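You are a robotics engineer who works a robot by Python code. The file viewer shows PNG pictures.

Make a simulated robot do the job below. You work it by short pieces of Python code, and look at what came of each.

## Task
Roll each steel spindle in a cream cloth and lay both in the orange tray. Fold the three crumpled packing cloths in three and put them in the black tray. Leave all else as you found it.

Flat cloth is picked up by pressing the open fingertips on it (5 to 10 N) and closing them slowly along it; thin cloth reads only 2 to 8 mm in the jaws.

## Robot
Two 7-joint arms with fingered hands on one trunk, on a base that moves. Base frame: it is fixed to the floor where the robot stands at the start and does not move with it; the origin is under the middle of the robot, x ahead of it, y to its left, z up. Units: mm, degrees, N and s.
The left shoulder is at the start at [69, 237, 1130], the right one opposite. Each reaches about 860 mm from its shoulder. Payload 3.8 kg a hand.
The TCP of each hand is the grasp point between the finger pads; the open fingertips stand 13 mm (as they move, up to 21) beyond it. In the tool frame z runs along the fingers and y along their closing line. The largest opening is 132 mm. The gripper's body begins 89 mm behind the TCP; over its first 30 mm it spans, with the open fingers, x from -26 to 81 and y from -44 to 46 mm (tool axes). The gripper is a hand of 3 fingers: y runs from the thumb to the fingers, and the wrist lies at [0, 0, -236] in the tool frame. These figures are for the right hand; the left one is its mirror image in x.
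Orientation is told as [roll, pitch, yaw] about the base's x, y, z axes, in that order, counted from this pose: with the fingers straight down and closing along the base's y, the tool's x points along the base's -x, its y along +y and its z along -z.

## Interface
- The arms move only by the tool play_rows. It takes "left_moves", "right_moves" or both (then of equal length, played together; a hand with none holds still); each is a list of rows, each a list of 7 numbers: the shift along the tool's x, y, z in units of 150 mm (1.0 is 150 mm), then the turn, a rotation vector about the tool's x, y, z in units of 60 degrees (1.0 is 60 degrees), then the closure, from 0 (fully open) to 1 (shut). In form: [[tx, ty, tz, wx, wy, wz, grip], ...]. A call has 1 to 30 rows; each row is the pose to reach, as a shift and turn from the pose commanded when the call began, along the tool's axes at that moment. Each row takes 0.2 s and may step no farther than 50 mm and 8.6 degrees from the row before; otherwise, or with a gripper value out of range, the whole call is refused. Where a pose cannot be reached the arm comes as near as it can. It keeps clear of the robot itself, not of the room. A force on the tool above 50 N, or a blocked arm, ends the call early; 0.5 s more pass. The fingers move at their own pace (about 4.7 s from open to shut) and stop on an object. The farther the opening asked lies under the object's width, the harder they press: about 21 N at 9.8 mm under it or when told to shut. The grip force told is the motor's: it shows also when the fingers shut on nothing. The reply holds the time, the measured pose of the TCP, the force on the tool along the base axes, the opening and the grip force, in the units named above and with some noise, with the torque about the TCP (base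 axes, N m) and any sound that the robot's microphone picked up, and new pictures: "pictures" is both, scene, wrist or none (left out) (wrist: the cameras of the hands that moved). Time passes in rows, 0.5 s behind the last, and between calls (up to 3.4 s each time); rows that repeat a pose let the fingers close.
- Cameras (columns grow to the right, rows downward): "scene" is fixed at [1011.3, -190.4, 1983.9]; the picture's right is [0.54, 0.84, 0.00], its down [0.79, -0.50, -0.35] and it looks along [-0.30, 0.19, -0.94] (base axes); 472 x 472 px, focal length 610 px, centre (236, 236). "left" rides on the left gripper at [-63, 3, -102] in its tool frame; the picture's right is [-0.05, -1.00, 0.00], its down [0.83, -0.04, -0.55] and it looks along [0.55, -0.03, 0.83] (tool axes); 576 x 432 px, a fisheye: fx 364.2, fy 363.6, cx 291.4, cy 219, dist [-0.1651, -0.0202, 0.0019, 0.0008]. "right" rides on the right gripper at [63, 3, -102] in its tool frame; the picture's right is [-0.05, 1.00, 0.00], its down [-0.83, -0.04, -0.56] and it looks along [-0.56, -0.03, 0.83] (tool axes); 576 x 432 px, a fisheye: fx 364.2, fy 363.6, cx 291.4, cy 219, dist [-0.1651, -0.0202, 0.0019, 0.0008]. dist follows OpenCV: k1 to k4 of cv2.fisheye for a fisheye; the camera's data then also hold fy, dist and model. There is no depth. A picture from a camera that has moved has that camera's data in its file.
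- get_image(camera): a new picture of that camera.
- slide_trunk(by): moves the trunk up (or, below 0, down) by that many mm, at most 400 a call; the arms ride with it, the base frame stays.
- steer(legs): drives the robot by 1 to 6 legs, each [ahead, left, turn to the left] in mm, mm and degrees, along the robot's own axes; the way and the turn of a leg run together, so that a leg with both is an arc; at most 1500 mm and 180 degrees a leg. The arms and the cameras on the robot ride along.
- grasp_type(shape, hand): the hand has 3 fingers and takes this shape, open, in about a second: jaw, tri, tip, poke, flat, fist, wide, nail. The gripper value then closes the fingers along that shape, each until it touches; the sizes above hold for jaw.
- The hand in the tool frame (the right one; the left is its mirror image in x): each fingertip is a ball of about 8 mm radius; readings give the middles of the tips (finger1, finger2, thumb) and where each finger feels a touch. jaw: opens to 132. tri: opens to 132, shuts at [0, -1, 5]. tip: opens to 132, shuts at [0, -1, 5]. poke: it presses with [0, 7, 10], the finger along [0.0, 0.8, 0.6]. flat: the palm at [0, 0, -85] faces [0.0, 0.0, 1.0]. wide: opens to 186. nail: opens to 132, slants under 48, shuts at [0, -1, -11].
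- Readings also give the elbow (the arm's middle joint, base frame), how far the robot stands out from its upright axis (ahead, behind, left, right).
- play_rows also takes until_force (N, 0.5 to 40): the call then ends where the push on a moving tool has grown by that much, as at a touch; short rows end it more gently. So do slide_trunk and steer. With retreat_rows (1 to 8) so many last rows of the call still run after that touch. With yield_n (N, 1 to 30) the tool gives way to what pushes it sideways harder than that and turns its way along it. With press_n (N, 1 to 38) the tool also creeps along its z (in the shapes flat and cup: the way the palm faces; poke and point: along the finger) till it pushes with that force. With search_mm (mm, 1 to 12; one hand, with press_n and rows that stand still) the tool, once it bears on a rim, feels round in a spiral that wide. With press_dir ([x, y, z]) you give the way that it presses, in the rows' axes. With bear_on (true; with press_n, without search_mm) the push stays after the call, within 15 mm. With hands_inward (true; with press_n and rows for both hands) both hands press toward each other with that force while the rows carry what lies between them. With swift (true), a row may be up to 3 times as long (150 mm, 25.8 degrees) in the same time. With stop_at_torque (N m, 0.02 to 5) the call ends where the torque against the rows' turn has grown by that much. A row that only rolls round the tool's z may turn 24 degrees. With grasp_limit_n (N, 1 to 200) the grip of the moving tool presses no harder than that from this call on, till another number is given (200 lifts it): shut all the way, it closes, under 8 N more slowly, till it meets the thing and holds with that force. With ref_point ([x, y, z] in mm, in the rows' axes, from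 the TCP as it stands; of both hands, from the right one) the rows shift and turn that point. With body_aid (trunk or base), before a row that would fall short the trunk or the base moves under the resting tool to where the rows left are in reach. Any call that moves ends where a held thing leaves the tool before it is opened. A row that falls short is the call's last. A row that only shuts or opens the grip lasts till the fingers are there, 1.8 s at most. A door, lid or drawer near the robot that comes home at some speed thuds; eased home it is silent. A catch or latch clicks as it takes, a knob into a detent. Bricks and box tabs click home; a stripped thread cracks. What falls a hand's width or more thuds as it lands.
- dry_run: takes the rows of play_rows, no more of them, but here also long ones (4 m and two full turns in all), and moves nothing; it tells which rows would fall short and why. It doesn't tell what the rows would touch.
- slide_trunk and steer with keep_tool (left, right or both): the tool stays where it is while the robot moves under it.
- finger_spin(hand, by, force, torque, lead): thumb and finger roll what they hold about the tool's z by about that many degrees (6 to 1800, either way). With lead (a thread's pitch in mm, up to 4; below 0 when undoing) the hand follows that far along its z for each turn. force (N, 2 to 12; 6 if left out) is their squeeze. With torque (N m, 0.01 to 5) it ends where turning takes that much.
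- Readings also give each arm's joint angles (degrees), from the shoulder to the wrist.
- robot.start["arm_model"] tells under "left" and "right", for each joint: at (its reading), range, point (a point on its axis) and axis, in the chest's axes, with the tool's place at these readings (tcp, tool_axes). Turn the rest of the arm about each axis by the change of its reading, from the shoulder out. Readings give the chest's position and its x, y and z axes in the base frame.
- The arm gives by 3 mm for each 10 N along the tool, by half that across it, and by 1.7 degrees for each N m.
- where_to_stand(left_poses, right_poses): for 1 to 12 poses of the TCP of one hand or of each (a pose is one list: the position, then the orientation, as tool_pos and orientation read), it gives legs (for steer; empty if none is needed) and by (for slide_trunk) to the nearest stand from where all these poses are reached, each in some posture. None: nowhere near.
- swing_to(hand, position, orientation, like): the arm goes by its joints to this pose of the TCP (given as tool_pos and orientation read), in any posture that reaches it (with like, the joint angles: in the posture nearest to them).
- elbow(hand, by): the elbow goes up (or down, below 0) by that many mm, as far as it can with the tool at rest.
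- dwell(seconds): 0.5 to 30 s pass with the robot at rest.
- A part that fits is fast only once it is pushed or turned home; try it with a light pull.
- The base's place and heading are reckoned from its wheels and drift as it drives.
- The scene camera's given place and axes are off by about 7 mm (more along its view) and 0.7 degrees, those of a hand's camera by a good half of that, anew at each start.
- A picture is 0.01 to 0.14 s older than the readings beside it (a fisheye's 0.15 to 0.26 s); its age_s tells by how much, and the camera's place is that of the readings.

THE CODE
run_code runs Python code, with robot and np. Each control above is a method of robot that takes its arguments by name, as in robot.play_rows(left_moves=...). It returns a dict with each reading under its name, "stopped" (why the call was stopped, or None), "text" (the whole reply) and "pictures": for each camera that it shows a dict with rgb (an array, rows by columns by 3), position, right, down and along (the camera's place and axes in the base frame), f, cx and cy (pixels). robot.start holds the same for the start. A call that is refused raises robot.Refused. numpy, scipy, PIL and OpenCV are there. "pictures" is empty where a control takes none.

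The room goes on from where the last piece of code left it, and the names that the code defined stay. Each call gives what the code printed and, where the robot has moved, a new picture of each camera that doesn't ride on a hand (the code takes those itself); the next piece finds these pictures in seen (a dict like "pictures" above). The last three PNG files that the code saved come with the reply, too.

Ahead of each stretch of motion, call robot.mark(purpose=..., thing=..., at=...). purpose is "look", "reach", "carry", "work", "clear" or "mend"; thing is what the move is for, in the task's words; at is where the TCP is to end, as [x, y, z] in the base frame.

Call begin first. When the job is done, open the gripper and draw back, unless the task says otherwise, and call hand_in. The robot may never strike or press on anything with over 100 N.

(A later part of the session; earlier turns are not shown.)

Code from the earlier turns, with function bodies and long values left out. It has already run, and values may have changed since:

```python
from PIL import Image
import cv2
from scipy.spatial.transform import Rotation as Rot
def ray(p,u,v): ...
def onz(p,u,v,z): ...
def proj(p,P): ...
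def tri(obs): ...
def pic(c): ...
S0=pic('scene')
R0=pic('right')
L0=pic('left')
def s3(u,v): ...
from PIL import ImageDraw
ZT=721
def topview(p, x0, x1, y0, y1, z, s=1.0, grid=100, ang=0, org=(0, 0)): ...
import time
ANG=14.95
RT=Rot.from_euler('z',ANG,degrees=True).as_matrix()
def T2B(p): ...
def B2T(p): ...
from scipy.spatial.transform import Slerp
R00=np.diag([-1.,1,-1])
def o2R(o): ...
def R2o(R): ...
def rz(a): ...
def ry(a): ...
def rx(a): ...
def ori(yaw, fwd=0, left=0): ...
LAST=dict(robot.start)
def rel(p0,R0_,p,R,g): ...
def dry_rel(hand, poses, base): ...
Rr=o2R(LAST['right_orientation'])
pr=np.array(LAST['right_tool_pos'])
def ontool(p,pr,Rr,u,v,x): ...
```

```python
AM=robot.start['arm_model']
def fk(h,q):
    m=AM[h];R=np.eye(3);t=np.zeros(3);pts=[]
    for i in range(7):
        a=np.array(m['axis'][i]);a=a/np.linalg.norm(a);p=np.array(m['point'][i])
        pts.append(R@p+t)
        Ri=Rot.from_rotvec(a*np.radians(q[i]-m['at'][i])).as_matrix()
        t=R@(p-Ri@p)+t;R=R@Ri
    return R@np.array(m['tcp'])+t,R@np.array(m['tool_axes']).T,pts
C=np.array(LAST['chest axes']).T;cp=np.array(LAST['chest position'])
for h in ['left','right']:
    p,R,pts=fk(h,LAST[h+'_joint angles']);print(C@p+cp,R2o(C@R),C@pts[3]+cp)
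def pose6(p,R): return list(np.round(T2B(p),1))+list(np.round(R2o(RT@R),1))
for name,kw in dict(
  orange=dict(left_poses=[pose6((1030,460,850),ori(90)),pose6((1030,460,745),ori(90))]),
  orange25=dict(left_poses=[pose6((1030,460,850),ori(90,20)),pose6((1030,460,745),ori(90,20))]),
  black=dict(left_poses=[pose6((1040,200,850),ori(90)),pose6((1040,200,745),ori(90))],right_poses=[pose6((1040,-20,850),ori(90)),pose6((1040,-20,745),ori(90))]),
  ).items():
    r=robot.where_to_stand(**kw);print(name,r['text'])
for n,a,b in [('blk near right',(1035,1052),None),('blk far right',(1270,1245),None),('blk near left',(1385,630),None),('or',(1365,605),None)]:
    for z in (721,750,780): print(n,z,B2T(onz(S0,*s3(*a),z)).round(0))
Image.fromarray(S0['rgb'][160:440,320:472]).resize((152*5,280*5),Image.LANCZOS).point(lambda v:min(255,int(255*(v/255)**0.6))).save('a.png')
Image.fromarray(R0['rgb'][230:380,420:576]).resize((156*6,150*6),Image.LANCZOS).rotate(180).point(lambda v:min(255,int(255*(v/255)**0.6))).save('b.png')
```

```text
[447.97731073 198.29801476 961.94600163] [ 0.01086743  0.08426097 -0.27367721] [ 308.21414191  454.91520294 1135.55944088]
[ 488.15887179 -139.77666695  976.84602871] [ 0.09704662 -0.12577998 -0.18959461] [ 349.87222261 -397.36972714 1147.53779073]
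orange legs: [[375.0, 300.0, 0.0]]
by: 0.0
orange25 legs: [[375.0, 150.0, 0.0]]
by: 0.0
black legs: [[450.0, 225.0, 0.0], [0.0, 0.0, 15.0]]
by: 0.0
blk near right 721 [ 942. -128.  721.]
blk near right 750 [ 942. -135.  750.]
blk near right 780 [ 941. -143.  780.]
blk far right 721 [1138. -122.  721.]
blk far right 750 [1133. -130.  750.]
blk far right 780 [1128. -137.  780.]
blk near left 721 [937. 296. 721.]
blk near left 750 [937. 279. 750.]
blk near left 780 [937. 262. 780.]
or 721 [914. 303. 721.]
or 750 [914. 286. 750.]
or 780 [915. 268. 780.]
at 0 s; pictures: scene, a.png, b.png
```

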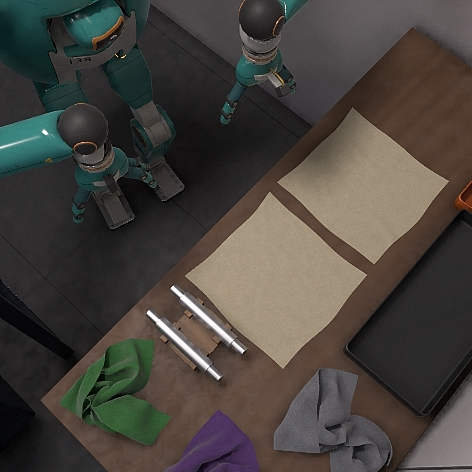

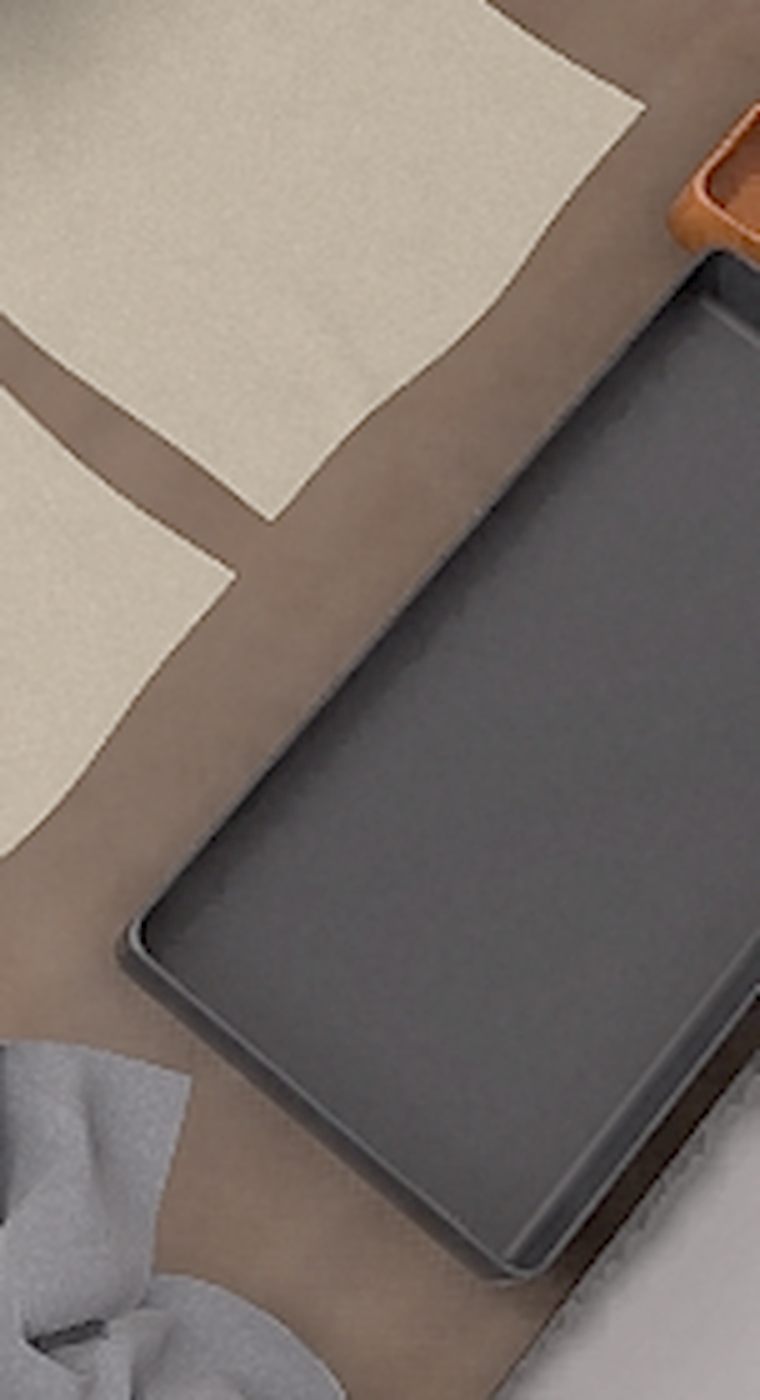

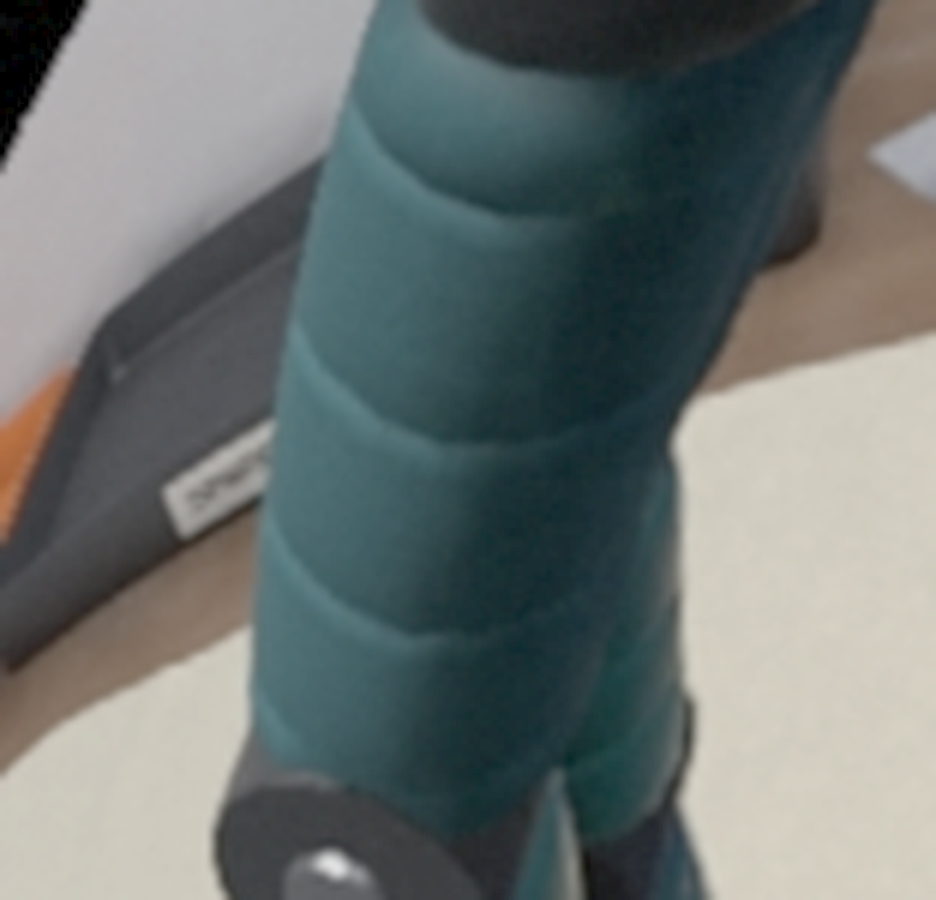

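```python
def keep(r):
    global LAST
    for k,v in r.items():
        if k not in('pictures',): LAST[k]=v
    return r
robot.mark(purpose='reach',thing='steel spindle',at=[750,100,977])
t0=time.time()
r=keep(robot.steer(legs=[[247,89,14.95]]));print(r['text'],time.time()-t0)
S1=pic('scene');R1=pic('right');L1=pic('left')
topview(S1,500,1200,-700,700,ZT,ang=ANG).save('a.png')
topview(R1,500,1200,-700,700,ZT,ang=ANG).save('b.png')
topview(L1,500,1200,-700,700,ZT,ang=ANG).save('c.png')
```

```text
time_s: 2.2
left_tool_pos: [611.8, 429.5, 961.5]
left_orientation: [0.0, 0.1, 15.1]
left_contact_force: [-0.1, 0.0, -0.2]
left_wrist_torque: [0.0, -0.03, 0.0]
left_finger_gap: 131.9
left_grip_force: 0.1
left_shape: jaw
left_fingertips: [[-12.1, 74.3, 4.7], [12.6, 74.2, 5.2], [-0.8, -74.2, 3.5]]
left_joint angles: [90.5, 67.8, -51.2, 114.1, -84.8, 101.7, -23.0]
left_elbow: [409.0, 639.8, 1136.1]
right_tool_pos: [739.6, 113.9, 976.5]
right_orientation: [0.0, -0.1, 15.1]
right_contact_force: [0.1, 0.3, 0.1]
right_wrist_torque: [-0.04, 0.03, 0.0]
right_finger_gap: 131.9
right_grip_force: 0.1
right_shape: jaw
right_fingertips: [[12.2, 73.7, 5.1], [-12.0, 73.8, 5.0], [0.0, -75.0, 4.0]]
right_joint angles: [99.4, 57.0, -57.2, 102.1, 94.1, -102.2, -22.2]
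right_elbow: [673.9, -170.9, 1147.1]
trunk travel left (down, up): [-423.0, 59.0]
robot x, y, heading: [237.7, 119.2, 15.2]
stands out: [540.0, 280.0, 520.0, 460.0]
chest position: [255.3, 126.8, 1125.2]
chest axes: [[0.9038, 0.2465, -0.3499], [-0.2632, 0.9647, -0.0002], [0.3376, 0.0923, 0.9368]] 1.4001927375793457
at 2 s; pictures: scene, a.png, b.png, c.png
```

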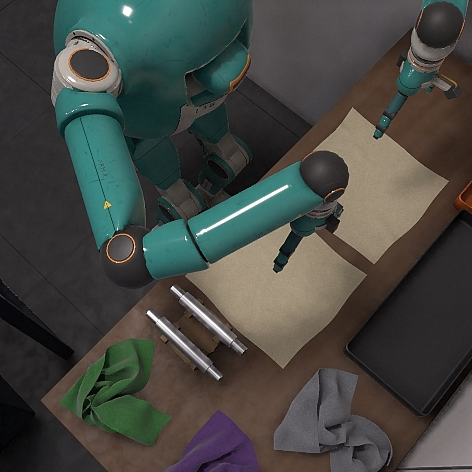

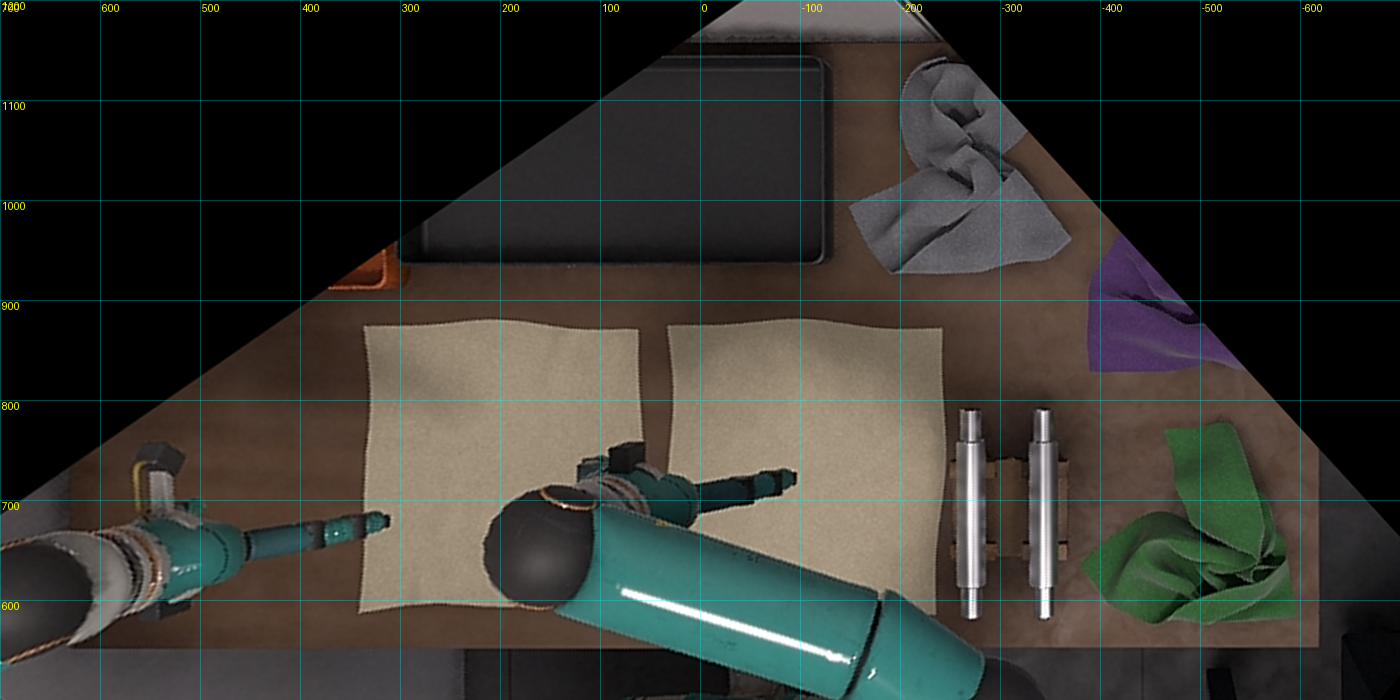

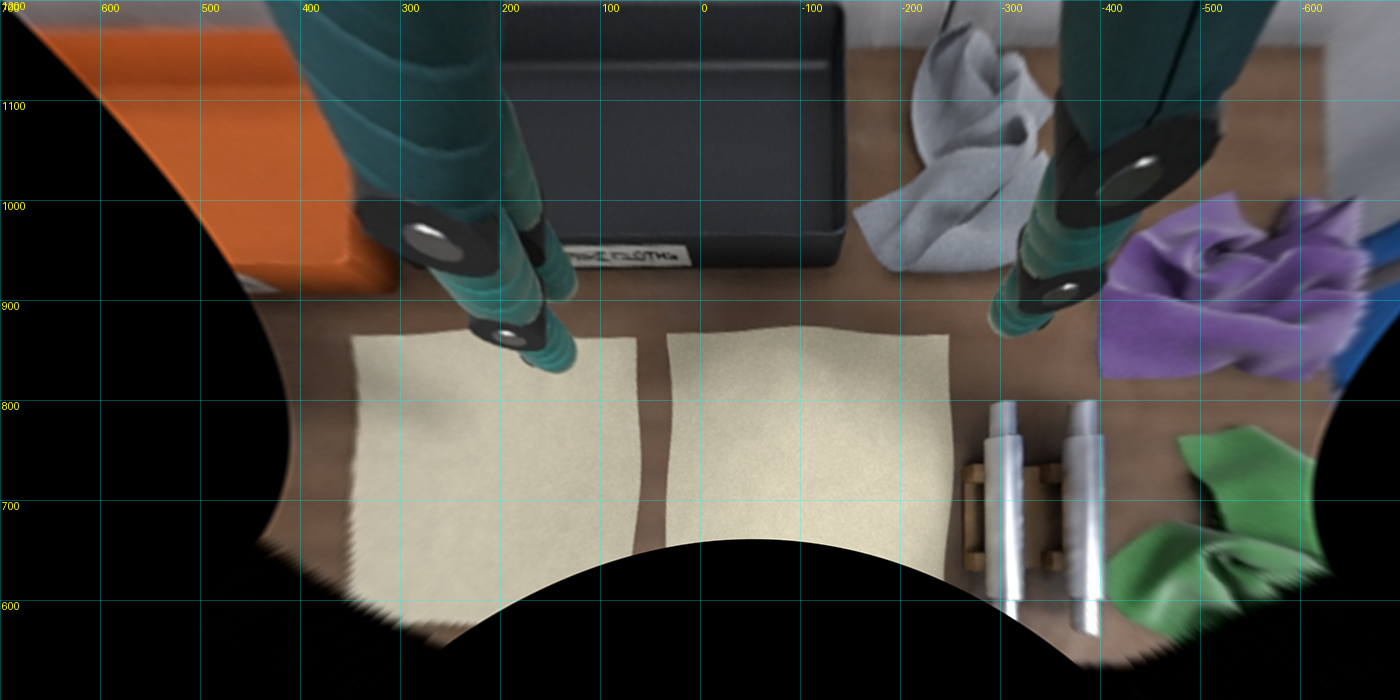

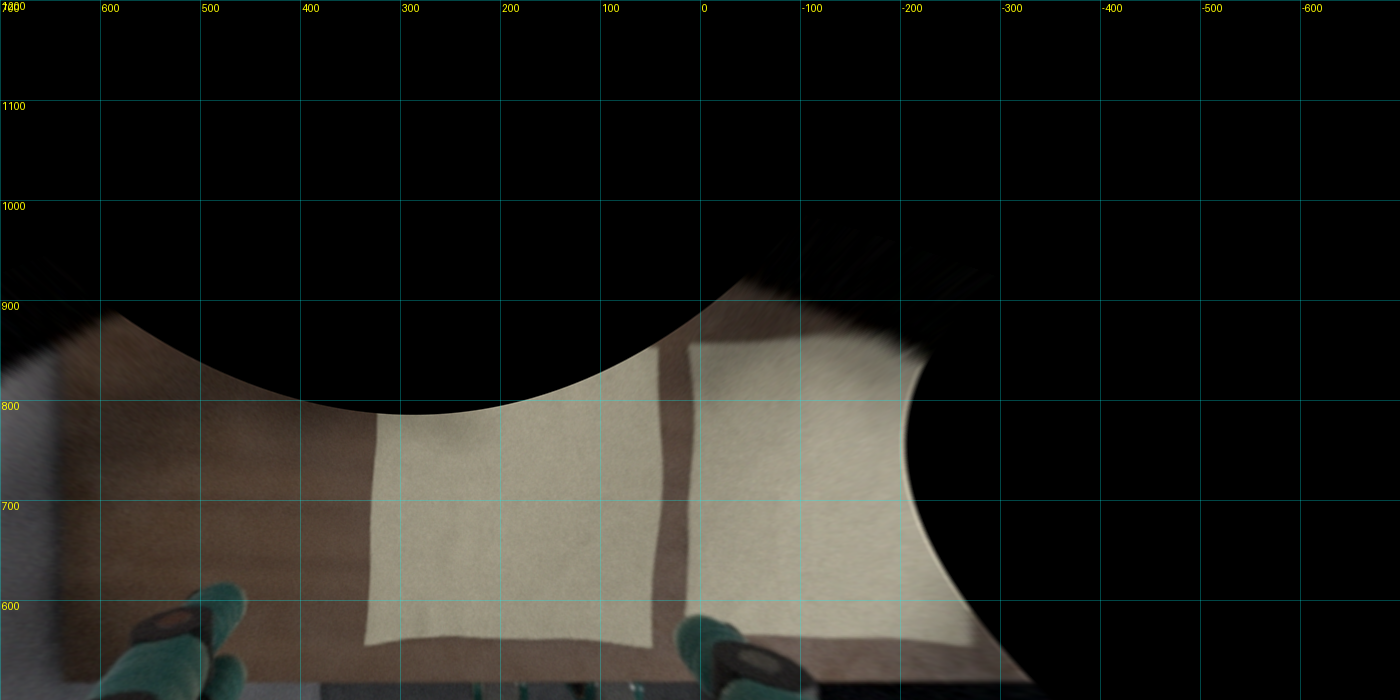

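```python
from scipy.optimize import least_squares
def refine(p,u,v,w=4):
    g=cv2.cvtColor(p['rgb'],cv2.COLOR_RGB2GRAY).astype(np.float32)
    c=np.array([[[u,v]]],np.float32)
    cv2.cornerSubPix(g,c,(w,w),(-1,-1),(3,50,0.01));return c[0,0]
def tp(p,x,y,z=721): return proj(p,T2B((x,y,z)))[0]
OBS=[] # (pic,cam,epoch,id,u,v)
for n,a in dict(A1=(556,828),A2=(809,575),A3=(1101,824),A4=(850,1105),B1=(832,547),B2=(1058,321),B3=(1347,544),B4=(1123,793),TR=(122,1200)).items():
    OBS.append((S0,'scene',0,n,*refine(S0,*s3(*a),3)))
for n,a in dict(A1=(1043,556),A4=(1140,1005),A2=(1596,425),B1=(1629,410)).items(): OBS.append((R0,'right',0,n,*refine(R0,*s3(*a))))
for n,a in dict(B2=(66,88)).items(): OBS.append((L0,'left',0,n,*refine(L0,*a)))
for n,a in dict(B3=(864,349),B4=(862,64),A3=(866,33),A4=(865,-248)).items(): OBS.append((R1,'right',1,n,*refine(R1,*tp(R1,*a))))
for n,a in dict(B2=(555,336),B1=(552,48),A3=(856,12),A1=(554,-270)).items(): OBS.append((L1,'left',1,n,*refine(L1,*tp(L1,*a),3)))
def tiles(obs,w=12,s=8):
    ims=[]
    for p,c,e,n,u,v in obs:
        M=np.array([[s,0,(w-u)*s],[0,s,(w-v)*s]],float)
        im=cv2.warpAffine(p['rgb'],M,(2*w*s,2*w*s),flags=cv2.INTER_CUBIC)
        cv2.circle(im,(w*s,w*s),3,(255,0,0),-1);cv2.putText(im,f'{c}{e}{n}',(2,14),0,.5,(0,255,255));ims.append(im)
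    while len(ims)%8: ims.append(ims[0]*0)
    return Image.fromarray(np.vstack([np.hstack(ims[i:i+8]) for i in range(0,len(ims),8)]))
tiles(OBS).save('a.png')
Image.fromarray(np.hstack([R1['rgb'],L1['rgb']])).resize((1728,648),Image.LANCZOS).save('b.png')
```

```text
at 2 s; pictures: a.png, b.png
```

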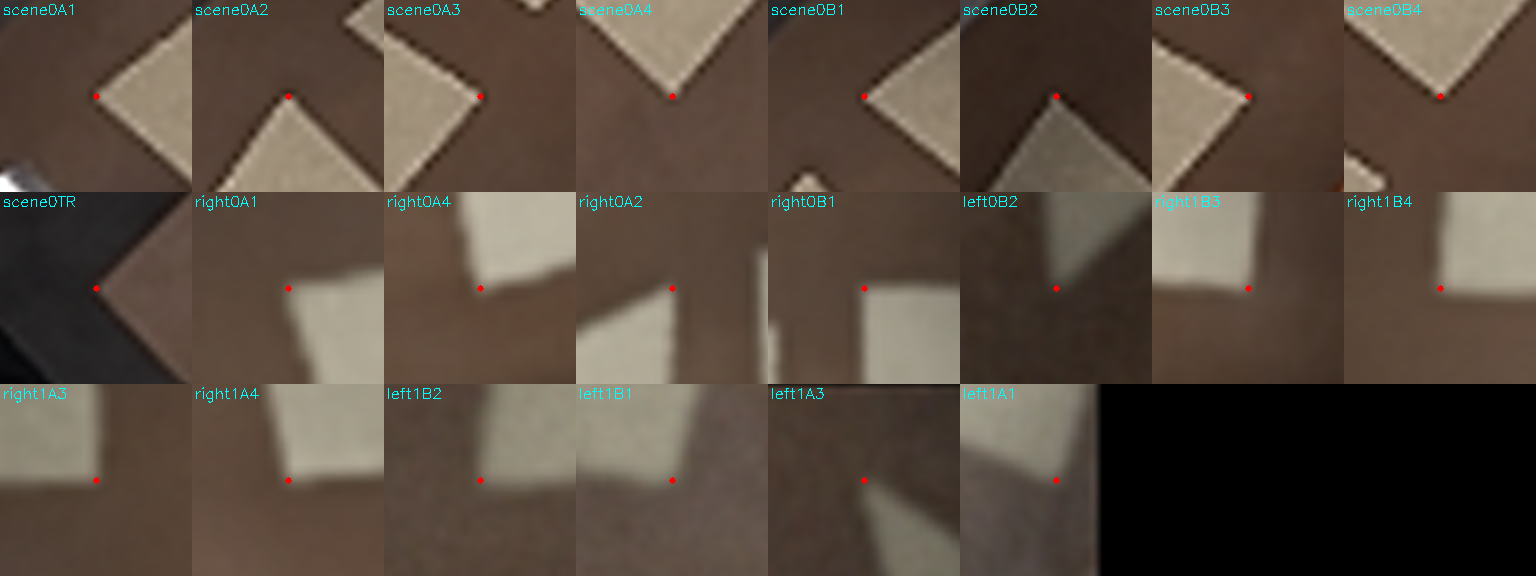

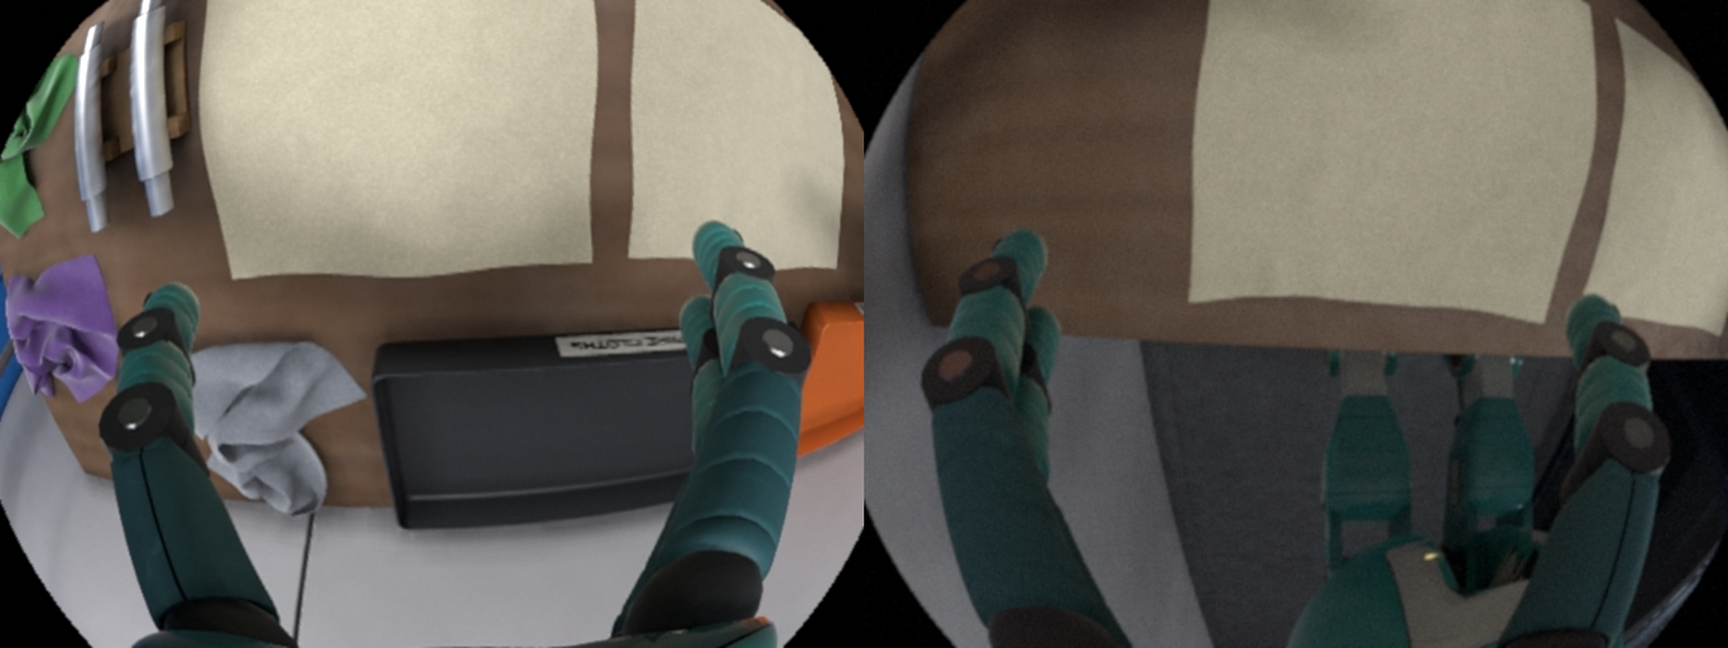

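```python
def adj(p,m,e=(0,0,0)):
    q=dict(p);A=np.array([p['right'],p['down'],p['along']]).T
    pos=np.array(p['position'])+A@m[:3];A=A@Rot.from_rotvec(np.radians(m[3:])).as_matrix()
    E=rz(e[2]);pos=E@(pos-[700,100,0])+[700+e[0],100+e[1],0];A=E@A
    q.update(position=pos,right=A[:,0],down=A[:,1],along=A[:,2]);return q
def bundle(OBS,cur,zfix=None,free=(),verbose=True):
    ids=sorted({o[3] for o in OBS});eps=sorted({o[2] for o in OBS}-{cur});cams=['scene','left','right']
    x0=[0]*18+[0]*3*len(eps)+[730]
    for n in ids:
        o=[o for o in OBS if o[3]==n][0];x0+=list(onz(o[0],o[4],o[5],730))
    def un(x):
        M={c:x[6*i:6*i+6] for i,c in enumerate(cams)};E={e:x[18+3*i:21+3*i] for i,e in enumerate(eps)};E[cur]=np.zeros(3)
        k=18+3*len(eps);return M,E,x[k],{n:x[k+1+3*i:k+4+3*i] for i,n in enumerate(ids)}
    def f(x):
        M,E,z,P=un(x);r=[]
        for p,c,e,n,u,v in OBS: r+=list((proj(adj(p,M[c],E[e]),P[n])[0]-[u,v])/(.4 if c=='scene' else 1.))
        r+=list(M['scene']/[5,5,10,.5,.5,.5])
        for c in cams[1:]: r+=list(M[c]/[3.5,3.5,4,.4,.4,.4])
        for e in eps: r+=list(E[e]/[10,10,1])
        for n in ids:
            if n not in free: r.append((P[n][2]-z)/.7)
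        if zfix: r.append((z-zfix)/2)
        return np.array(r)
    s=least_squares(f,np.array(x0,float));M,E,z,P=un(s.x)
    if verbose:
        print('cost',s.cost,'z',z);print({k:v.round(2) for k,v in M.items()},{k:v.round(2) for k,v in E.items()})
        print({n:B2T(P[n]).round(1).tolist() for n in ids});print(s.fun[:2*len(OBS)].round(1))
    return M,E,z,P
M,E,z,P=bundle(OBS,1)
```

```text
cost 3.042252078259458 z 738.9475729600094
{'scene': array([-2.74, -1.2 ,  1.27,  0.43, -0.56,  0.05]), 'left': array([-1.19, -3.18, -0.65,  0.21,  0.06, -0.23]), 'right': array([-0.59, -0.69, -2.64, -0.12, -0.09, -0.09])} {0: array([0.44, 3.53, 0.24]), 1: array([0., 0., 0.])}
{'A1': [572.5, -237.9, 738.9], 'A2': [573.8, 33.2, 738.9], 'A3': [856.6, 27.2, 739.1], 'A4': [855.9, -243.0, 738.8], 'B1': [569.9, 61.7, 739.1], 'B2': [571.0, 332.4, 738.9], 'B3': [854.0, 327.1, 739.0], 'B4': [852.4, 56.4, 738.9], 'TR': [542.8, -616.7, 738.9]}
[-0.1  0.  -0.  -0.  -0.3  0.1  0.1 -0.1  0.1  0.2  0.1 -0.2  0.   0.
 -0.  -0.   0.   0.   0.2  0.1  0.   0.5  0.   0.1 -0.2 -0.3 -0.  -0.
 -0.1 -0.1  0.   0.1  0.  -0.1 -0.2 -0.1  0.2 -0.  -0.2  0.  -0.1 -0.5
  0.1  0.1]
at 2 s; pictures: none, as the robot has not moved
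```

```python
ZT=738.0
MOUNT=M;SCN_E=np.zeros(3)
def toT(p):
    q=dict(p)
    for k in('position','right','down','along'): q[k]=RT.T@np.array(p[k])
    return q
def cam(c,p=None,e=None):
    if p is None: p=pic(c)
    if e is None: e=SCN_E if c=='scene' else (0,0,0)
    return toT(adj(p,MOUNT[c],e))
# the scene camera was seen in epoch 0, so it carries that epoch's offset
SCN_E=E[0].copy()
s0=cam('scene',S0);r0=cam('right',R0,E[0]);r1=cam('right',R1);l1=cam('left',L1)
print(tri([(s0,*s3(518,861)),(r0,*s3(952,655))]),tri([(s0,*s3(735,1056)),(r0,*s3(1062,985)),(r1,160/1.5,208/1.5)]))
print(tri([(s0,*s3(444,935)),(r0,*s3(763,705))]),tri([(s0,*s3(661,1136)),(r0,*s3(918,1020)),(r1,98/1.5,226/1.5)]))
ims=[topview(p,550,820,-400,-220,770,s=3,grid=20) for p in (s0,r0,r1)]
Image.fromarray(np.hstack([np.array(i) for i in ims])).save('a.png')
print('black rim near right',tri([(s0,320+135/5,160+935/5),(r1,378/1.5,378/1.5)]),'far right',tri([(s0,320+520/5,160+1280/5),(r1,402/1.5,527/1.5)]))
print('orange rim',tri([(s0,320+700/5,160+190/5),(r1,828/1.5,322/1.5)]))
Image.fromarray(np.vstack([np.array(topview(p,850,1200,-700,700,778,grid=50)) for p in (s0,r1)])).save('b.png')
```

```text
(array([ 580.9, -276.9,  772.7]), [0.6, 0.6]) (array([ 779.2, -275.4,  768.9]), [1.7, 0.3, 1.5])
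(array([ 581.2, -347. ,  772. ]), [1.5, 1.5]) (array([ 780.2, -345.9,  770.2]), [0.5, 0.3, 0.4])
black rim near right (array([ 924. , -131.2,  778. ]), [0.2, 0.2]) far right (array([1114.3, -133.1,  777.8]), [1.2, 1.2])
orange rim (array([896.8, 290.2, 775.4]), [3.6, 3.6])
at 2 s; pictures: a.png, b.png
```

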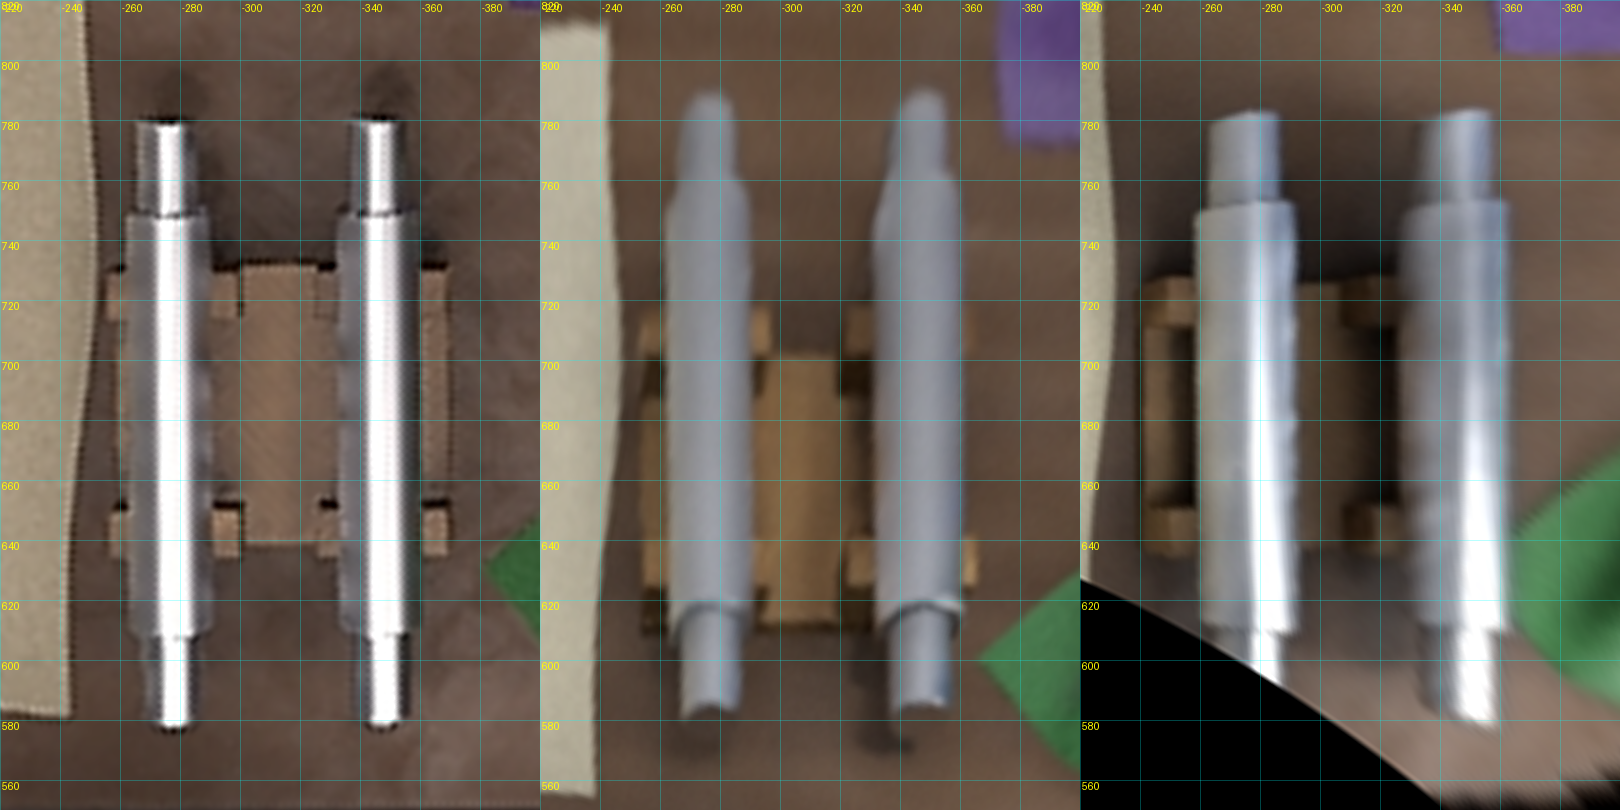

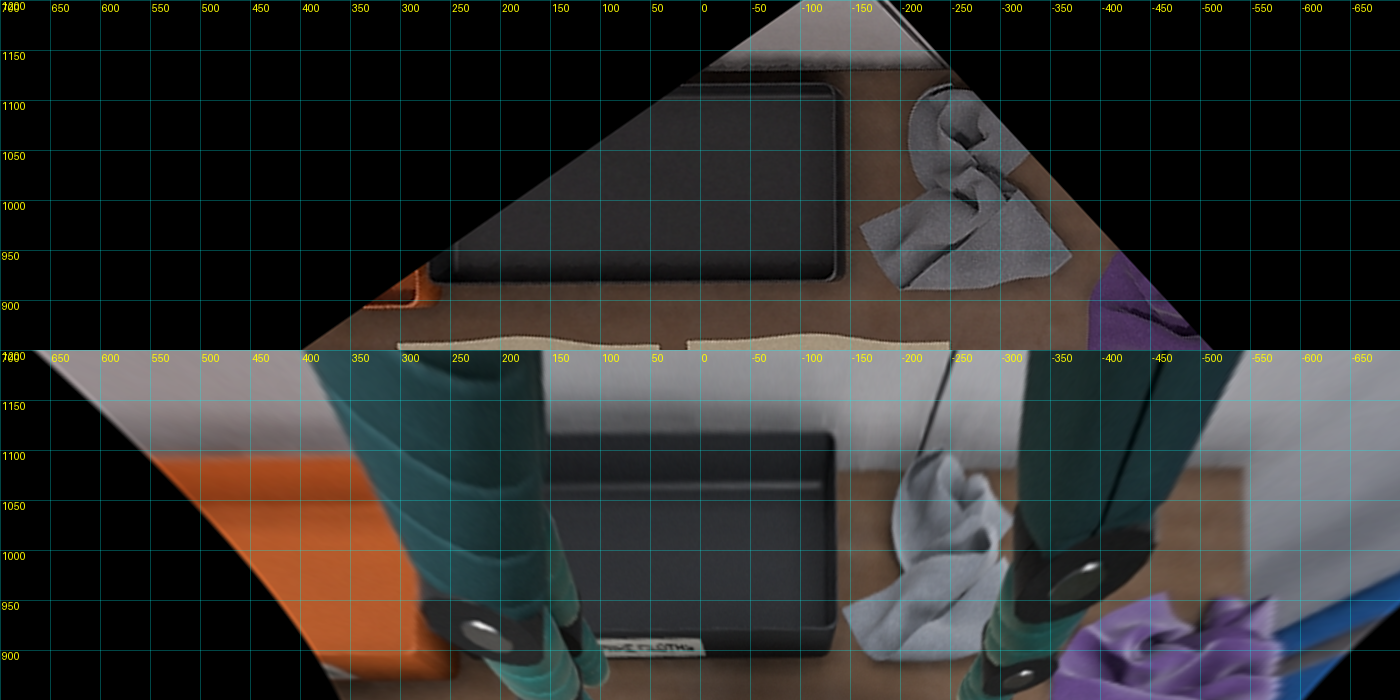

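```python
from scipy.interpolate import PchipInterpolator
HS=('left','right')
def meas(h): return B2T(LAST[h+'_tool_pos']),RT.T@o2R(LAST[h+'_orientation'])
CMD={h:[*meas(h),0.0] for h in HS}
def G(mm): return float(np.clip(1-mm/132,0,1))
def angd(A,B): return np.degrees(Rot.from_matrix(A.T@B).magnitude())
def sample(wp,v=42,w=7.5,minrows=1,start=None,ease=2.0):
    # wp: hand -> list of (p,R,g); None keeps the value before. v: mm a row, one number or one for each leg
    start=start or CMD;W={}
    for h,l in wp.items():
        L=[(np.array(start[h][0],float),start[h][1],start[h][2])]
        for x in l:
            x=x or (None,None,None)
            L.append((L[-1][0] if x[0] is None else np.array(x[0],float),L[-1][1] if x[1] is None else x[1],L[-1][2] if x[2] is None else x[2]))
        W[h]=L
    n=len(L)-1;v=np.broadcast_to(v,n)
    cost=[max(max(np.linalg.norm(L[i+1][0]-L[i][0])/v[i],angd(L[i][1],L[i+1][1])/w,0.3) for L in W.values()) for i in range(n)]
    s=np.r_[0,np.cumsum(cost)];N=max(minrows,int(np.ceil(s[-1]+ease/2)))
    while True:
        k=np.arange(N)+.5;sp=np.minimum(1,np.minimum(k+.5,N-k+.5)/(ease+1e-9)) if ease else np.ones(N)
        t=np.minimum(np.cumsum(sp)/sp.sum()*s[-1],s[-1]);out={};ok=True
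        for h,L in W.items():
            P=PchipInterpolator(s,np.array([x[0] for x in L]))(t);Rs=Slerp(s,Rot.from_matrix([x[1] for x in L]))(t).as_matrix()
            g=np.array([L[min(n,max(1,np.searchsorted(s,x-1e-9)))][2] for x in t])
            out[h]=list(zip(P,Rs,g));pp,pR=L[0][:2]
            for p,R,_ in out[h]:
                if np.linalg.norm(p-pp)>49 or angd(pR,R)>8.4: ok=False
                pp,pR=p,R
        if ok: return out
        N+=1
def rows_of(tr,a=0,b=None,start=None):
    start=start or CMD
    return {h+'_moves':[rel(start[h][0],start[h][1],p,R,g) for p,R,g in l[a:b]] for h,l in tr.items()}
def show(r=None,hs=HS):
    r=r or LAST
    print('t',r.get('time_s'),'stopped:',r.get('stopped'))
    for h in hs:
        p,R=meas(h)
        print(f" {h}: p {p.round(1)} cmd err {(p-CMD[h][0]).round(1)} {angd(R,CMD[h][1]):.1f}deg F {B2T(LAST[h+'_contact_force']).round(1)} gap {LAST[h+'_finger_gap']} grip {LAST[h+'_grip_force']} elbow {B2T(LAST[h+'_elbow']).round(0)} q {LAST[h+'_joint angles']}")
    known=('time_s','left_','right_','trunk travel','robot x','stands out','chest ')
    for ln in r.get('text','').split('\n'):
        if not ln.startswith(known) or 'touch' in ln or 'feel' in ln: print(' >',ln)
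def play(tr,quiet=False,**kw):
    N=len(next(iter(tr.values())));k=int(np.ceil(N/30));cut=np.linspace(0,N,k+1).round().astype(int)
    for a,b in zip(cut[:-1],cut[1:]):
        r=keep(robot.play_rows(**rows_of(tr,a,b),**kw))
        for h,l in tr.items(): CMD[h]=list(l[b-1])
        if r['stopped']:
            for h in tr: CMD[h][0],CMD[h][1]=meas(h)
            break
    if not quiet: show(r,list(tr))
    return r
def dry(wp):
    tr={};st={h:CMD[h] for h in wp}
    for h,l in wp.items():
        cur=list(CMD[h]);o=[]
        for x in l:
            x=x or (None,)*3
            cur=[cur[i] if x[i] is None else x[i] for i in range(3)];o.append((np.array(cur[0],float),cur[1],cur[2]))
        tr[h]=o
    r=robot.dry_run(**rows_of(tr));print('DRY:',[l for l in r['text'].split('\n') if 'fingertips' not in l]);return r
def go(wp,v=42,w=7.5,minrows=1,ease=2.0,**kw): return play(sample(wp,v,w,minrows,ease=ease),**kw)
def mark(purpose,thing,p): robot.mark(purpose=purpose,thing=thing,at=[float(x) for x in T2B(p).round(0)])
def sync(*hs):
    for h in hs or HS: CMD[h][0],CMD[h][1]=meas(h)
dry({'right':[((680,-276,840),ori(0),G(56)),((680,-276,778),None,None),((680,-276,830),None,None),((695,-105,820),ori(90),None),((695,-105,762),None,None),((600,-185,800),None,None),((600,-185,750),None,None)],
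     'left':[None,None,None,((620,150,880),ori(90),G(30)),None,((600,-25,800),None,None),((600,-25,750),None,None)]})
mark('reach','steel spindle',(680,-276,778))
r=go({'right':[((684,-262,880),ori(0),G(56)),((680,-276,825),None,None)]},v=30,minrows=12)
print(LAST['right_fingertips'])
r2=cam('right');Image.fromarray(r2['rgb']).resize((1152,864),Image.LANCZOS).save('a.png')
topview(r2,550,820,-400,-200,770,s=3,grid=20).save('b.png')
```

```text
DRY: ['every row is in reach']
t 5.1 stopped: None
 right: p [ 680.  -276.2  824.7] cmd err [-0.  -0.2 -0.3] 0.2deg F [0.  0.  0.2] gap 56.3 grip 0.1 elbow [ 464. -473. 1128.] q [68.5, 87.1, -57.8, 117.0, 85.7, -77.4, -41.9]
 > right joints allow a turn about the tool's z of: [210.0, -130.0]
[[11.4, 36.0, 4.6], [-11.5, 36.4, 5.1], [-0.3, -37.4, 3.1]]
at 5 s; pictures: scene, a.png, b.png
```

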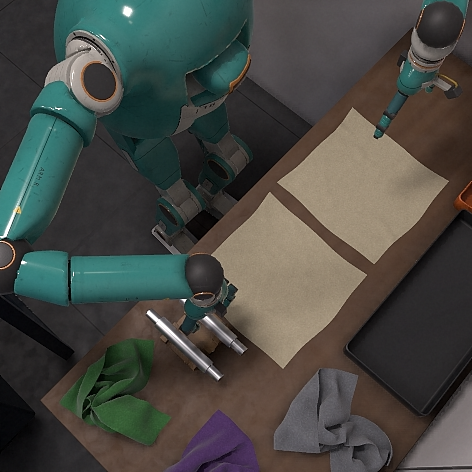

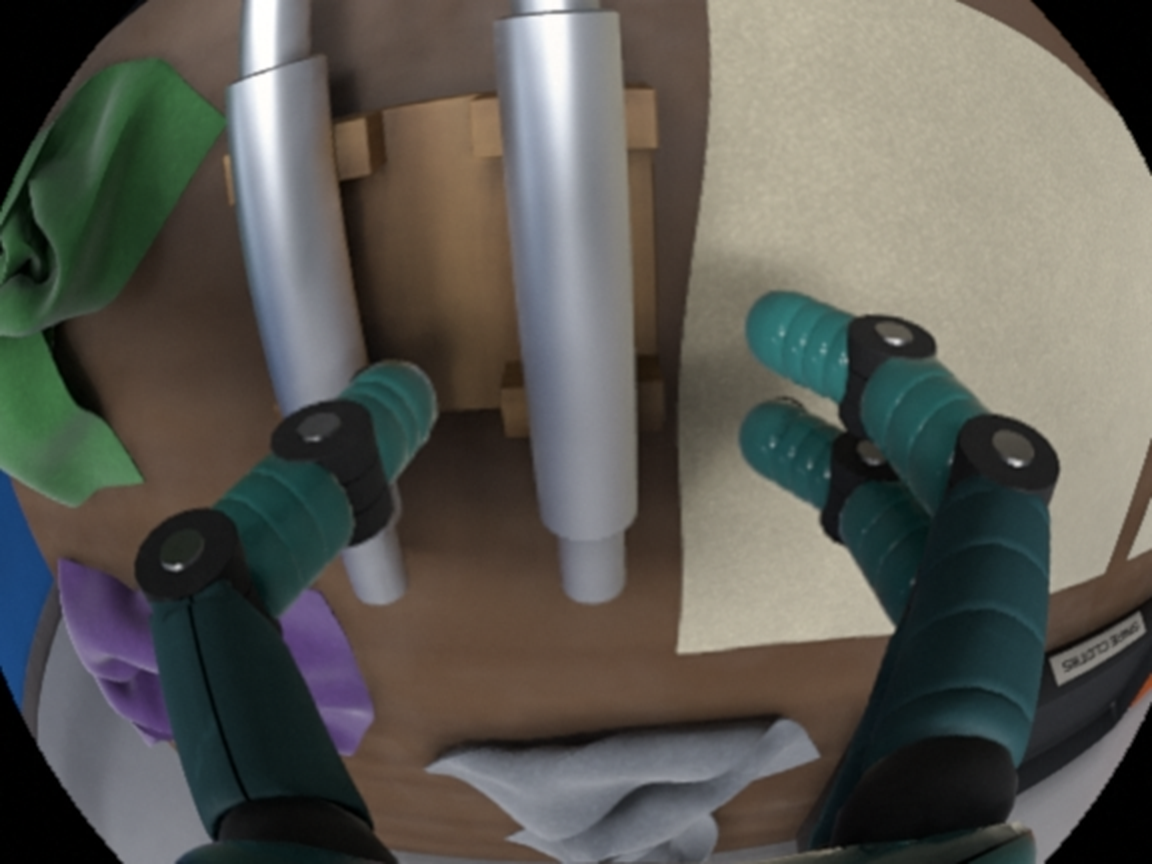

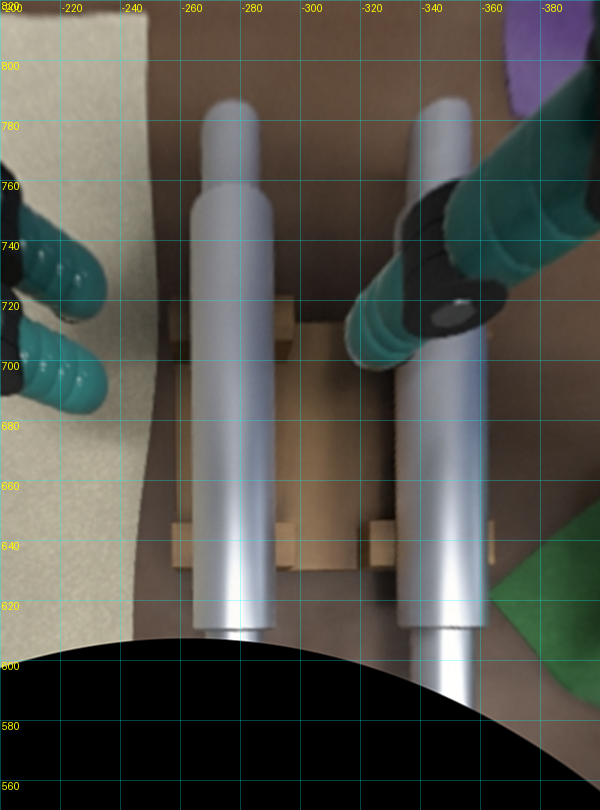

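```python
pr,Rr=meas('right')
for n,a,x in [('th j1',(181,548),12),('th j2',(317,427),10),('th tip',(400,398),0),('f j1',(1013,448),23),('f j2',(893,333),22),('f tip',(785,328),12)]:
    print(n,ontool(r2,pr,Rr,a[0]/2,a[1]/2,x))
def hold(hs,g,n=1,**kw):
    if isinstance(hs,str): hs=[hs]
    return play({h:[(CMD[h][0],CMD[h][1],CMD[h][2] if g is None else g)]*n for h in hs},**kw)
mark('reach','steel spindle',(681,-277,771))
go({'right':[((681,-277,771),None,None)]},v=20)
hold('right',G(12),1)
print(LAST['text'])
```

```text
th j1 [ 12. -50. -49.]
th j2 [ 10. -39. -18.]
th tip [  0. -32.   6.]
f j1 [ 23.  51. -49.]
f j2 [ 22.  46. -19.]
f tip [12. 36.  4.]
t 6.2 stopped: None
 right: p [ 681.2 -277.1  770.6] cmd err [ 0.2 -0.1 -0.4] 0.3deg F [0.  0.  0.1] gap 56.3 grip 0.1 elbow [ 470. -469. 1099.] q [64.1, 82.9, -60.4, 113.6, 79.5, -72.9, -41.8]
 > right joints allow a turn about the tool's z of: [210.0, -130.0]
t 7.5 stopped: None
 right: p [ 680.7 -278.7  769.5] cmd err [-0.3 -1.7 -1.5] 0.3deg F [ 0.5 -3.1 -0.1] gap 26.2 grip 21.3 elbow [ 470. -469. 1099.] q [64.0, 83.0, -60.5, 113.6, 79.4, -72.8, -41.8]
 > right_touch: [[11.9, 11.9, 2.3], [-11.8, 13.5, 1.8], [-0.1, -14.0, 1.7]]
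 > right joints allow a turn about the tool's z of: [210.0, -130.0]
time_s: 7.5
left_tool_pos: [611.9, 429.4, 962.1]
left_orientation: [0.1, 0.1, 15.0]
left_contact_force: [-0.3, 0.3, 0.0]
left_mean force: [-0.12, 0.08, 0.13]
left_wrist_torque: [-0.04, -0.06, -0.01]
left_finger_gap: 131.9
left_grip_force: 0.0
left_shape: jaw
left_fingertips: [[-12.1, 74.3, 4.7], [12.6, 74.2, 5.2], [-0.8, -74.2, 3.5]]
left_joint angles: [90.7, 67.9, -51.1, 114.1, -84.7, 101.8, -23.0]
left_elbow: [409.2, 640.1, 1135.1]
right_tool_pos: [729.6, -93.7, 769.5]
right_orientation: [-0.2, -0.1, 15.1]
right_contact_force: [1.3, -2.9, -0.1]
right_mean force: [0.55, -1.36, 0.02]
right_wrist_torque: [0.03, 0.02, -0.01]
right_finger_gap: 26.2
right_grip_force: 21.3
right_shape: jaw
right_fingertips: [[11.7, 17.8, 4.6], [-11.8, 17.7, 4.8], [-0.3, -19.2, 2.8]]
right_touch: [[11.9, 11.9, 2.3], [-11.8, 13.5, 1.8], [-0.1, -14.0, 1.7]]
right_joint angles: [64.0, 83.0, -60.5, 113.6, 79.4, -72.8, -41.8]
right_elbow: [575.0, -332.1, 1099.0]
right joints allow a turn about the tool's z of: [210.0, -130.0]
trunk travel left (down, up): [-423.0, 59.0]
robot x, y, heading: [238.1, 119.4, 15.2]
stands out: [540.0, 280.0, 520.0, 600.0]
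chest position: [255.5, 126.5, 1125.0]
chest axes: [[0.9033, 0.2467, -0.3511], [-0.2633, 0.9647, 0.0003], [0.3388, 0.0921, 0.9364]]
at 8 s; pictures: scene
```

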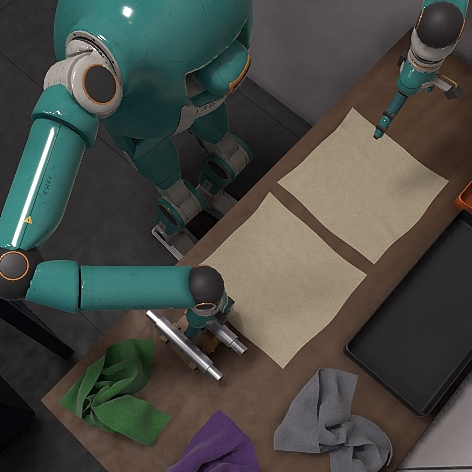

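```python
mark('carry','steel spindle',(692,-105,754))
go({'right':[((681,-278,800),None,None),((683,-262,828),ori(10),None),((691,-130,815),ori(82),None),((692,-105,772),ori(90),None)],
    'left':[((700,255,958),None,G(32)),((690,245,945),ori(10),None),((630,170,890),ori(75),None),((615,150,870),ori(90),None)]},v=[15,20,35,20])
print(LAST['right_wrist_torque'],LAST['right_fingertips'],LAST['left_fingertips'])
r2=cam('right');l2=cam('left')
Image.fromarray(np.hstack([r2['rgb'],l2['rgb']])).resize((1728,648),Image.LANCZOS).save('a.png')
Image.fromarray(np.hstack([np.array(topview(p,530,900,-300,100,739,s=2,grid=50)) for p in (l2,r2)])).save('b.png')
```

```text
t 11.4 stopped: None
 right: p [ 691.9 -105.1  772.1] cmd err [-0.1 -0.1  0.1] 0.3deg F [-0.1  0.  -7.9] gap 25.2 grip 21.3 elbow [ 571. -376. 1050.] q [78.2, 58.4, -67.8, 112.5, 73.9, -83.5, -108.8]
 left: p [614.8 150.3 869.8] cmd err [-0.2  0.3 -0.2] 0.3deg F [-0.1 -0.2  0. ] gap 31.1 grip 0.1 elbow [ 602.  447. 1069.] q [86.3, 50.8, -60.6, 127.9, -97.6, 98.0, 93.0]
 > right_touch: [[12.4, 13.0, 3.0], [-11.2, 12.5, 3.0], [0.5, -14.3, 2.0]]
 > left joints allow a turn about the tool's z of: [260.0, -80.0]
 > right joints allow a turn about the tool's z of: [290.0, -60.0]
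[0.03, 0.01, -0.01] [[11.7, 17.8, 4.6], [-11.8, 17.7, 4.8], [-0.3, -19.2, 2.8]] [[-12.1, 23.8, 4.3], [12.1, 24.5, 4.6], [-0.4, -24.1, 4.7]]
at 11 s; pictures: scene, a.png, b.png
```

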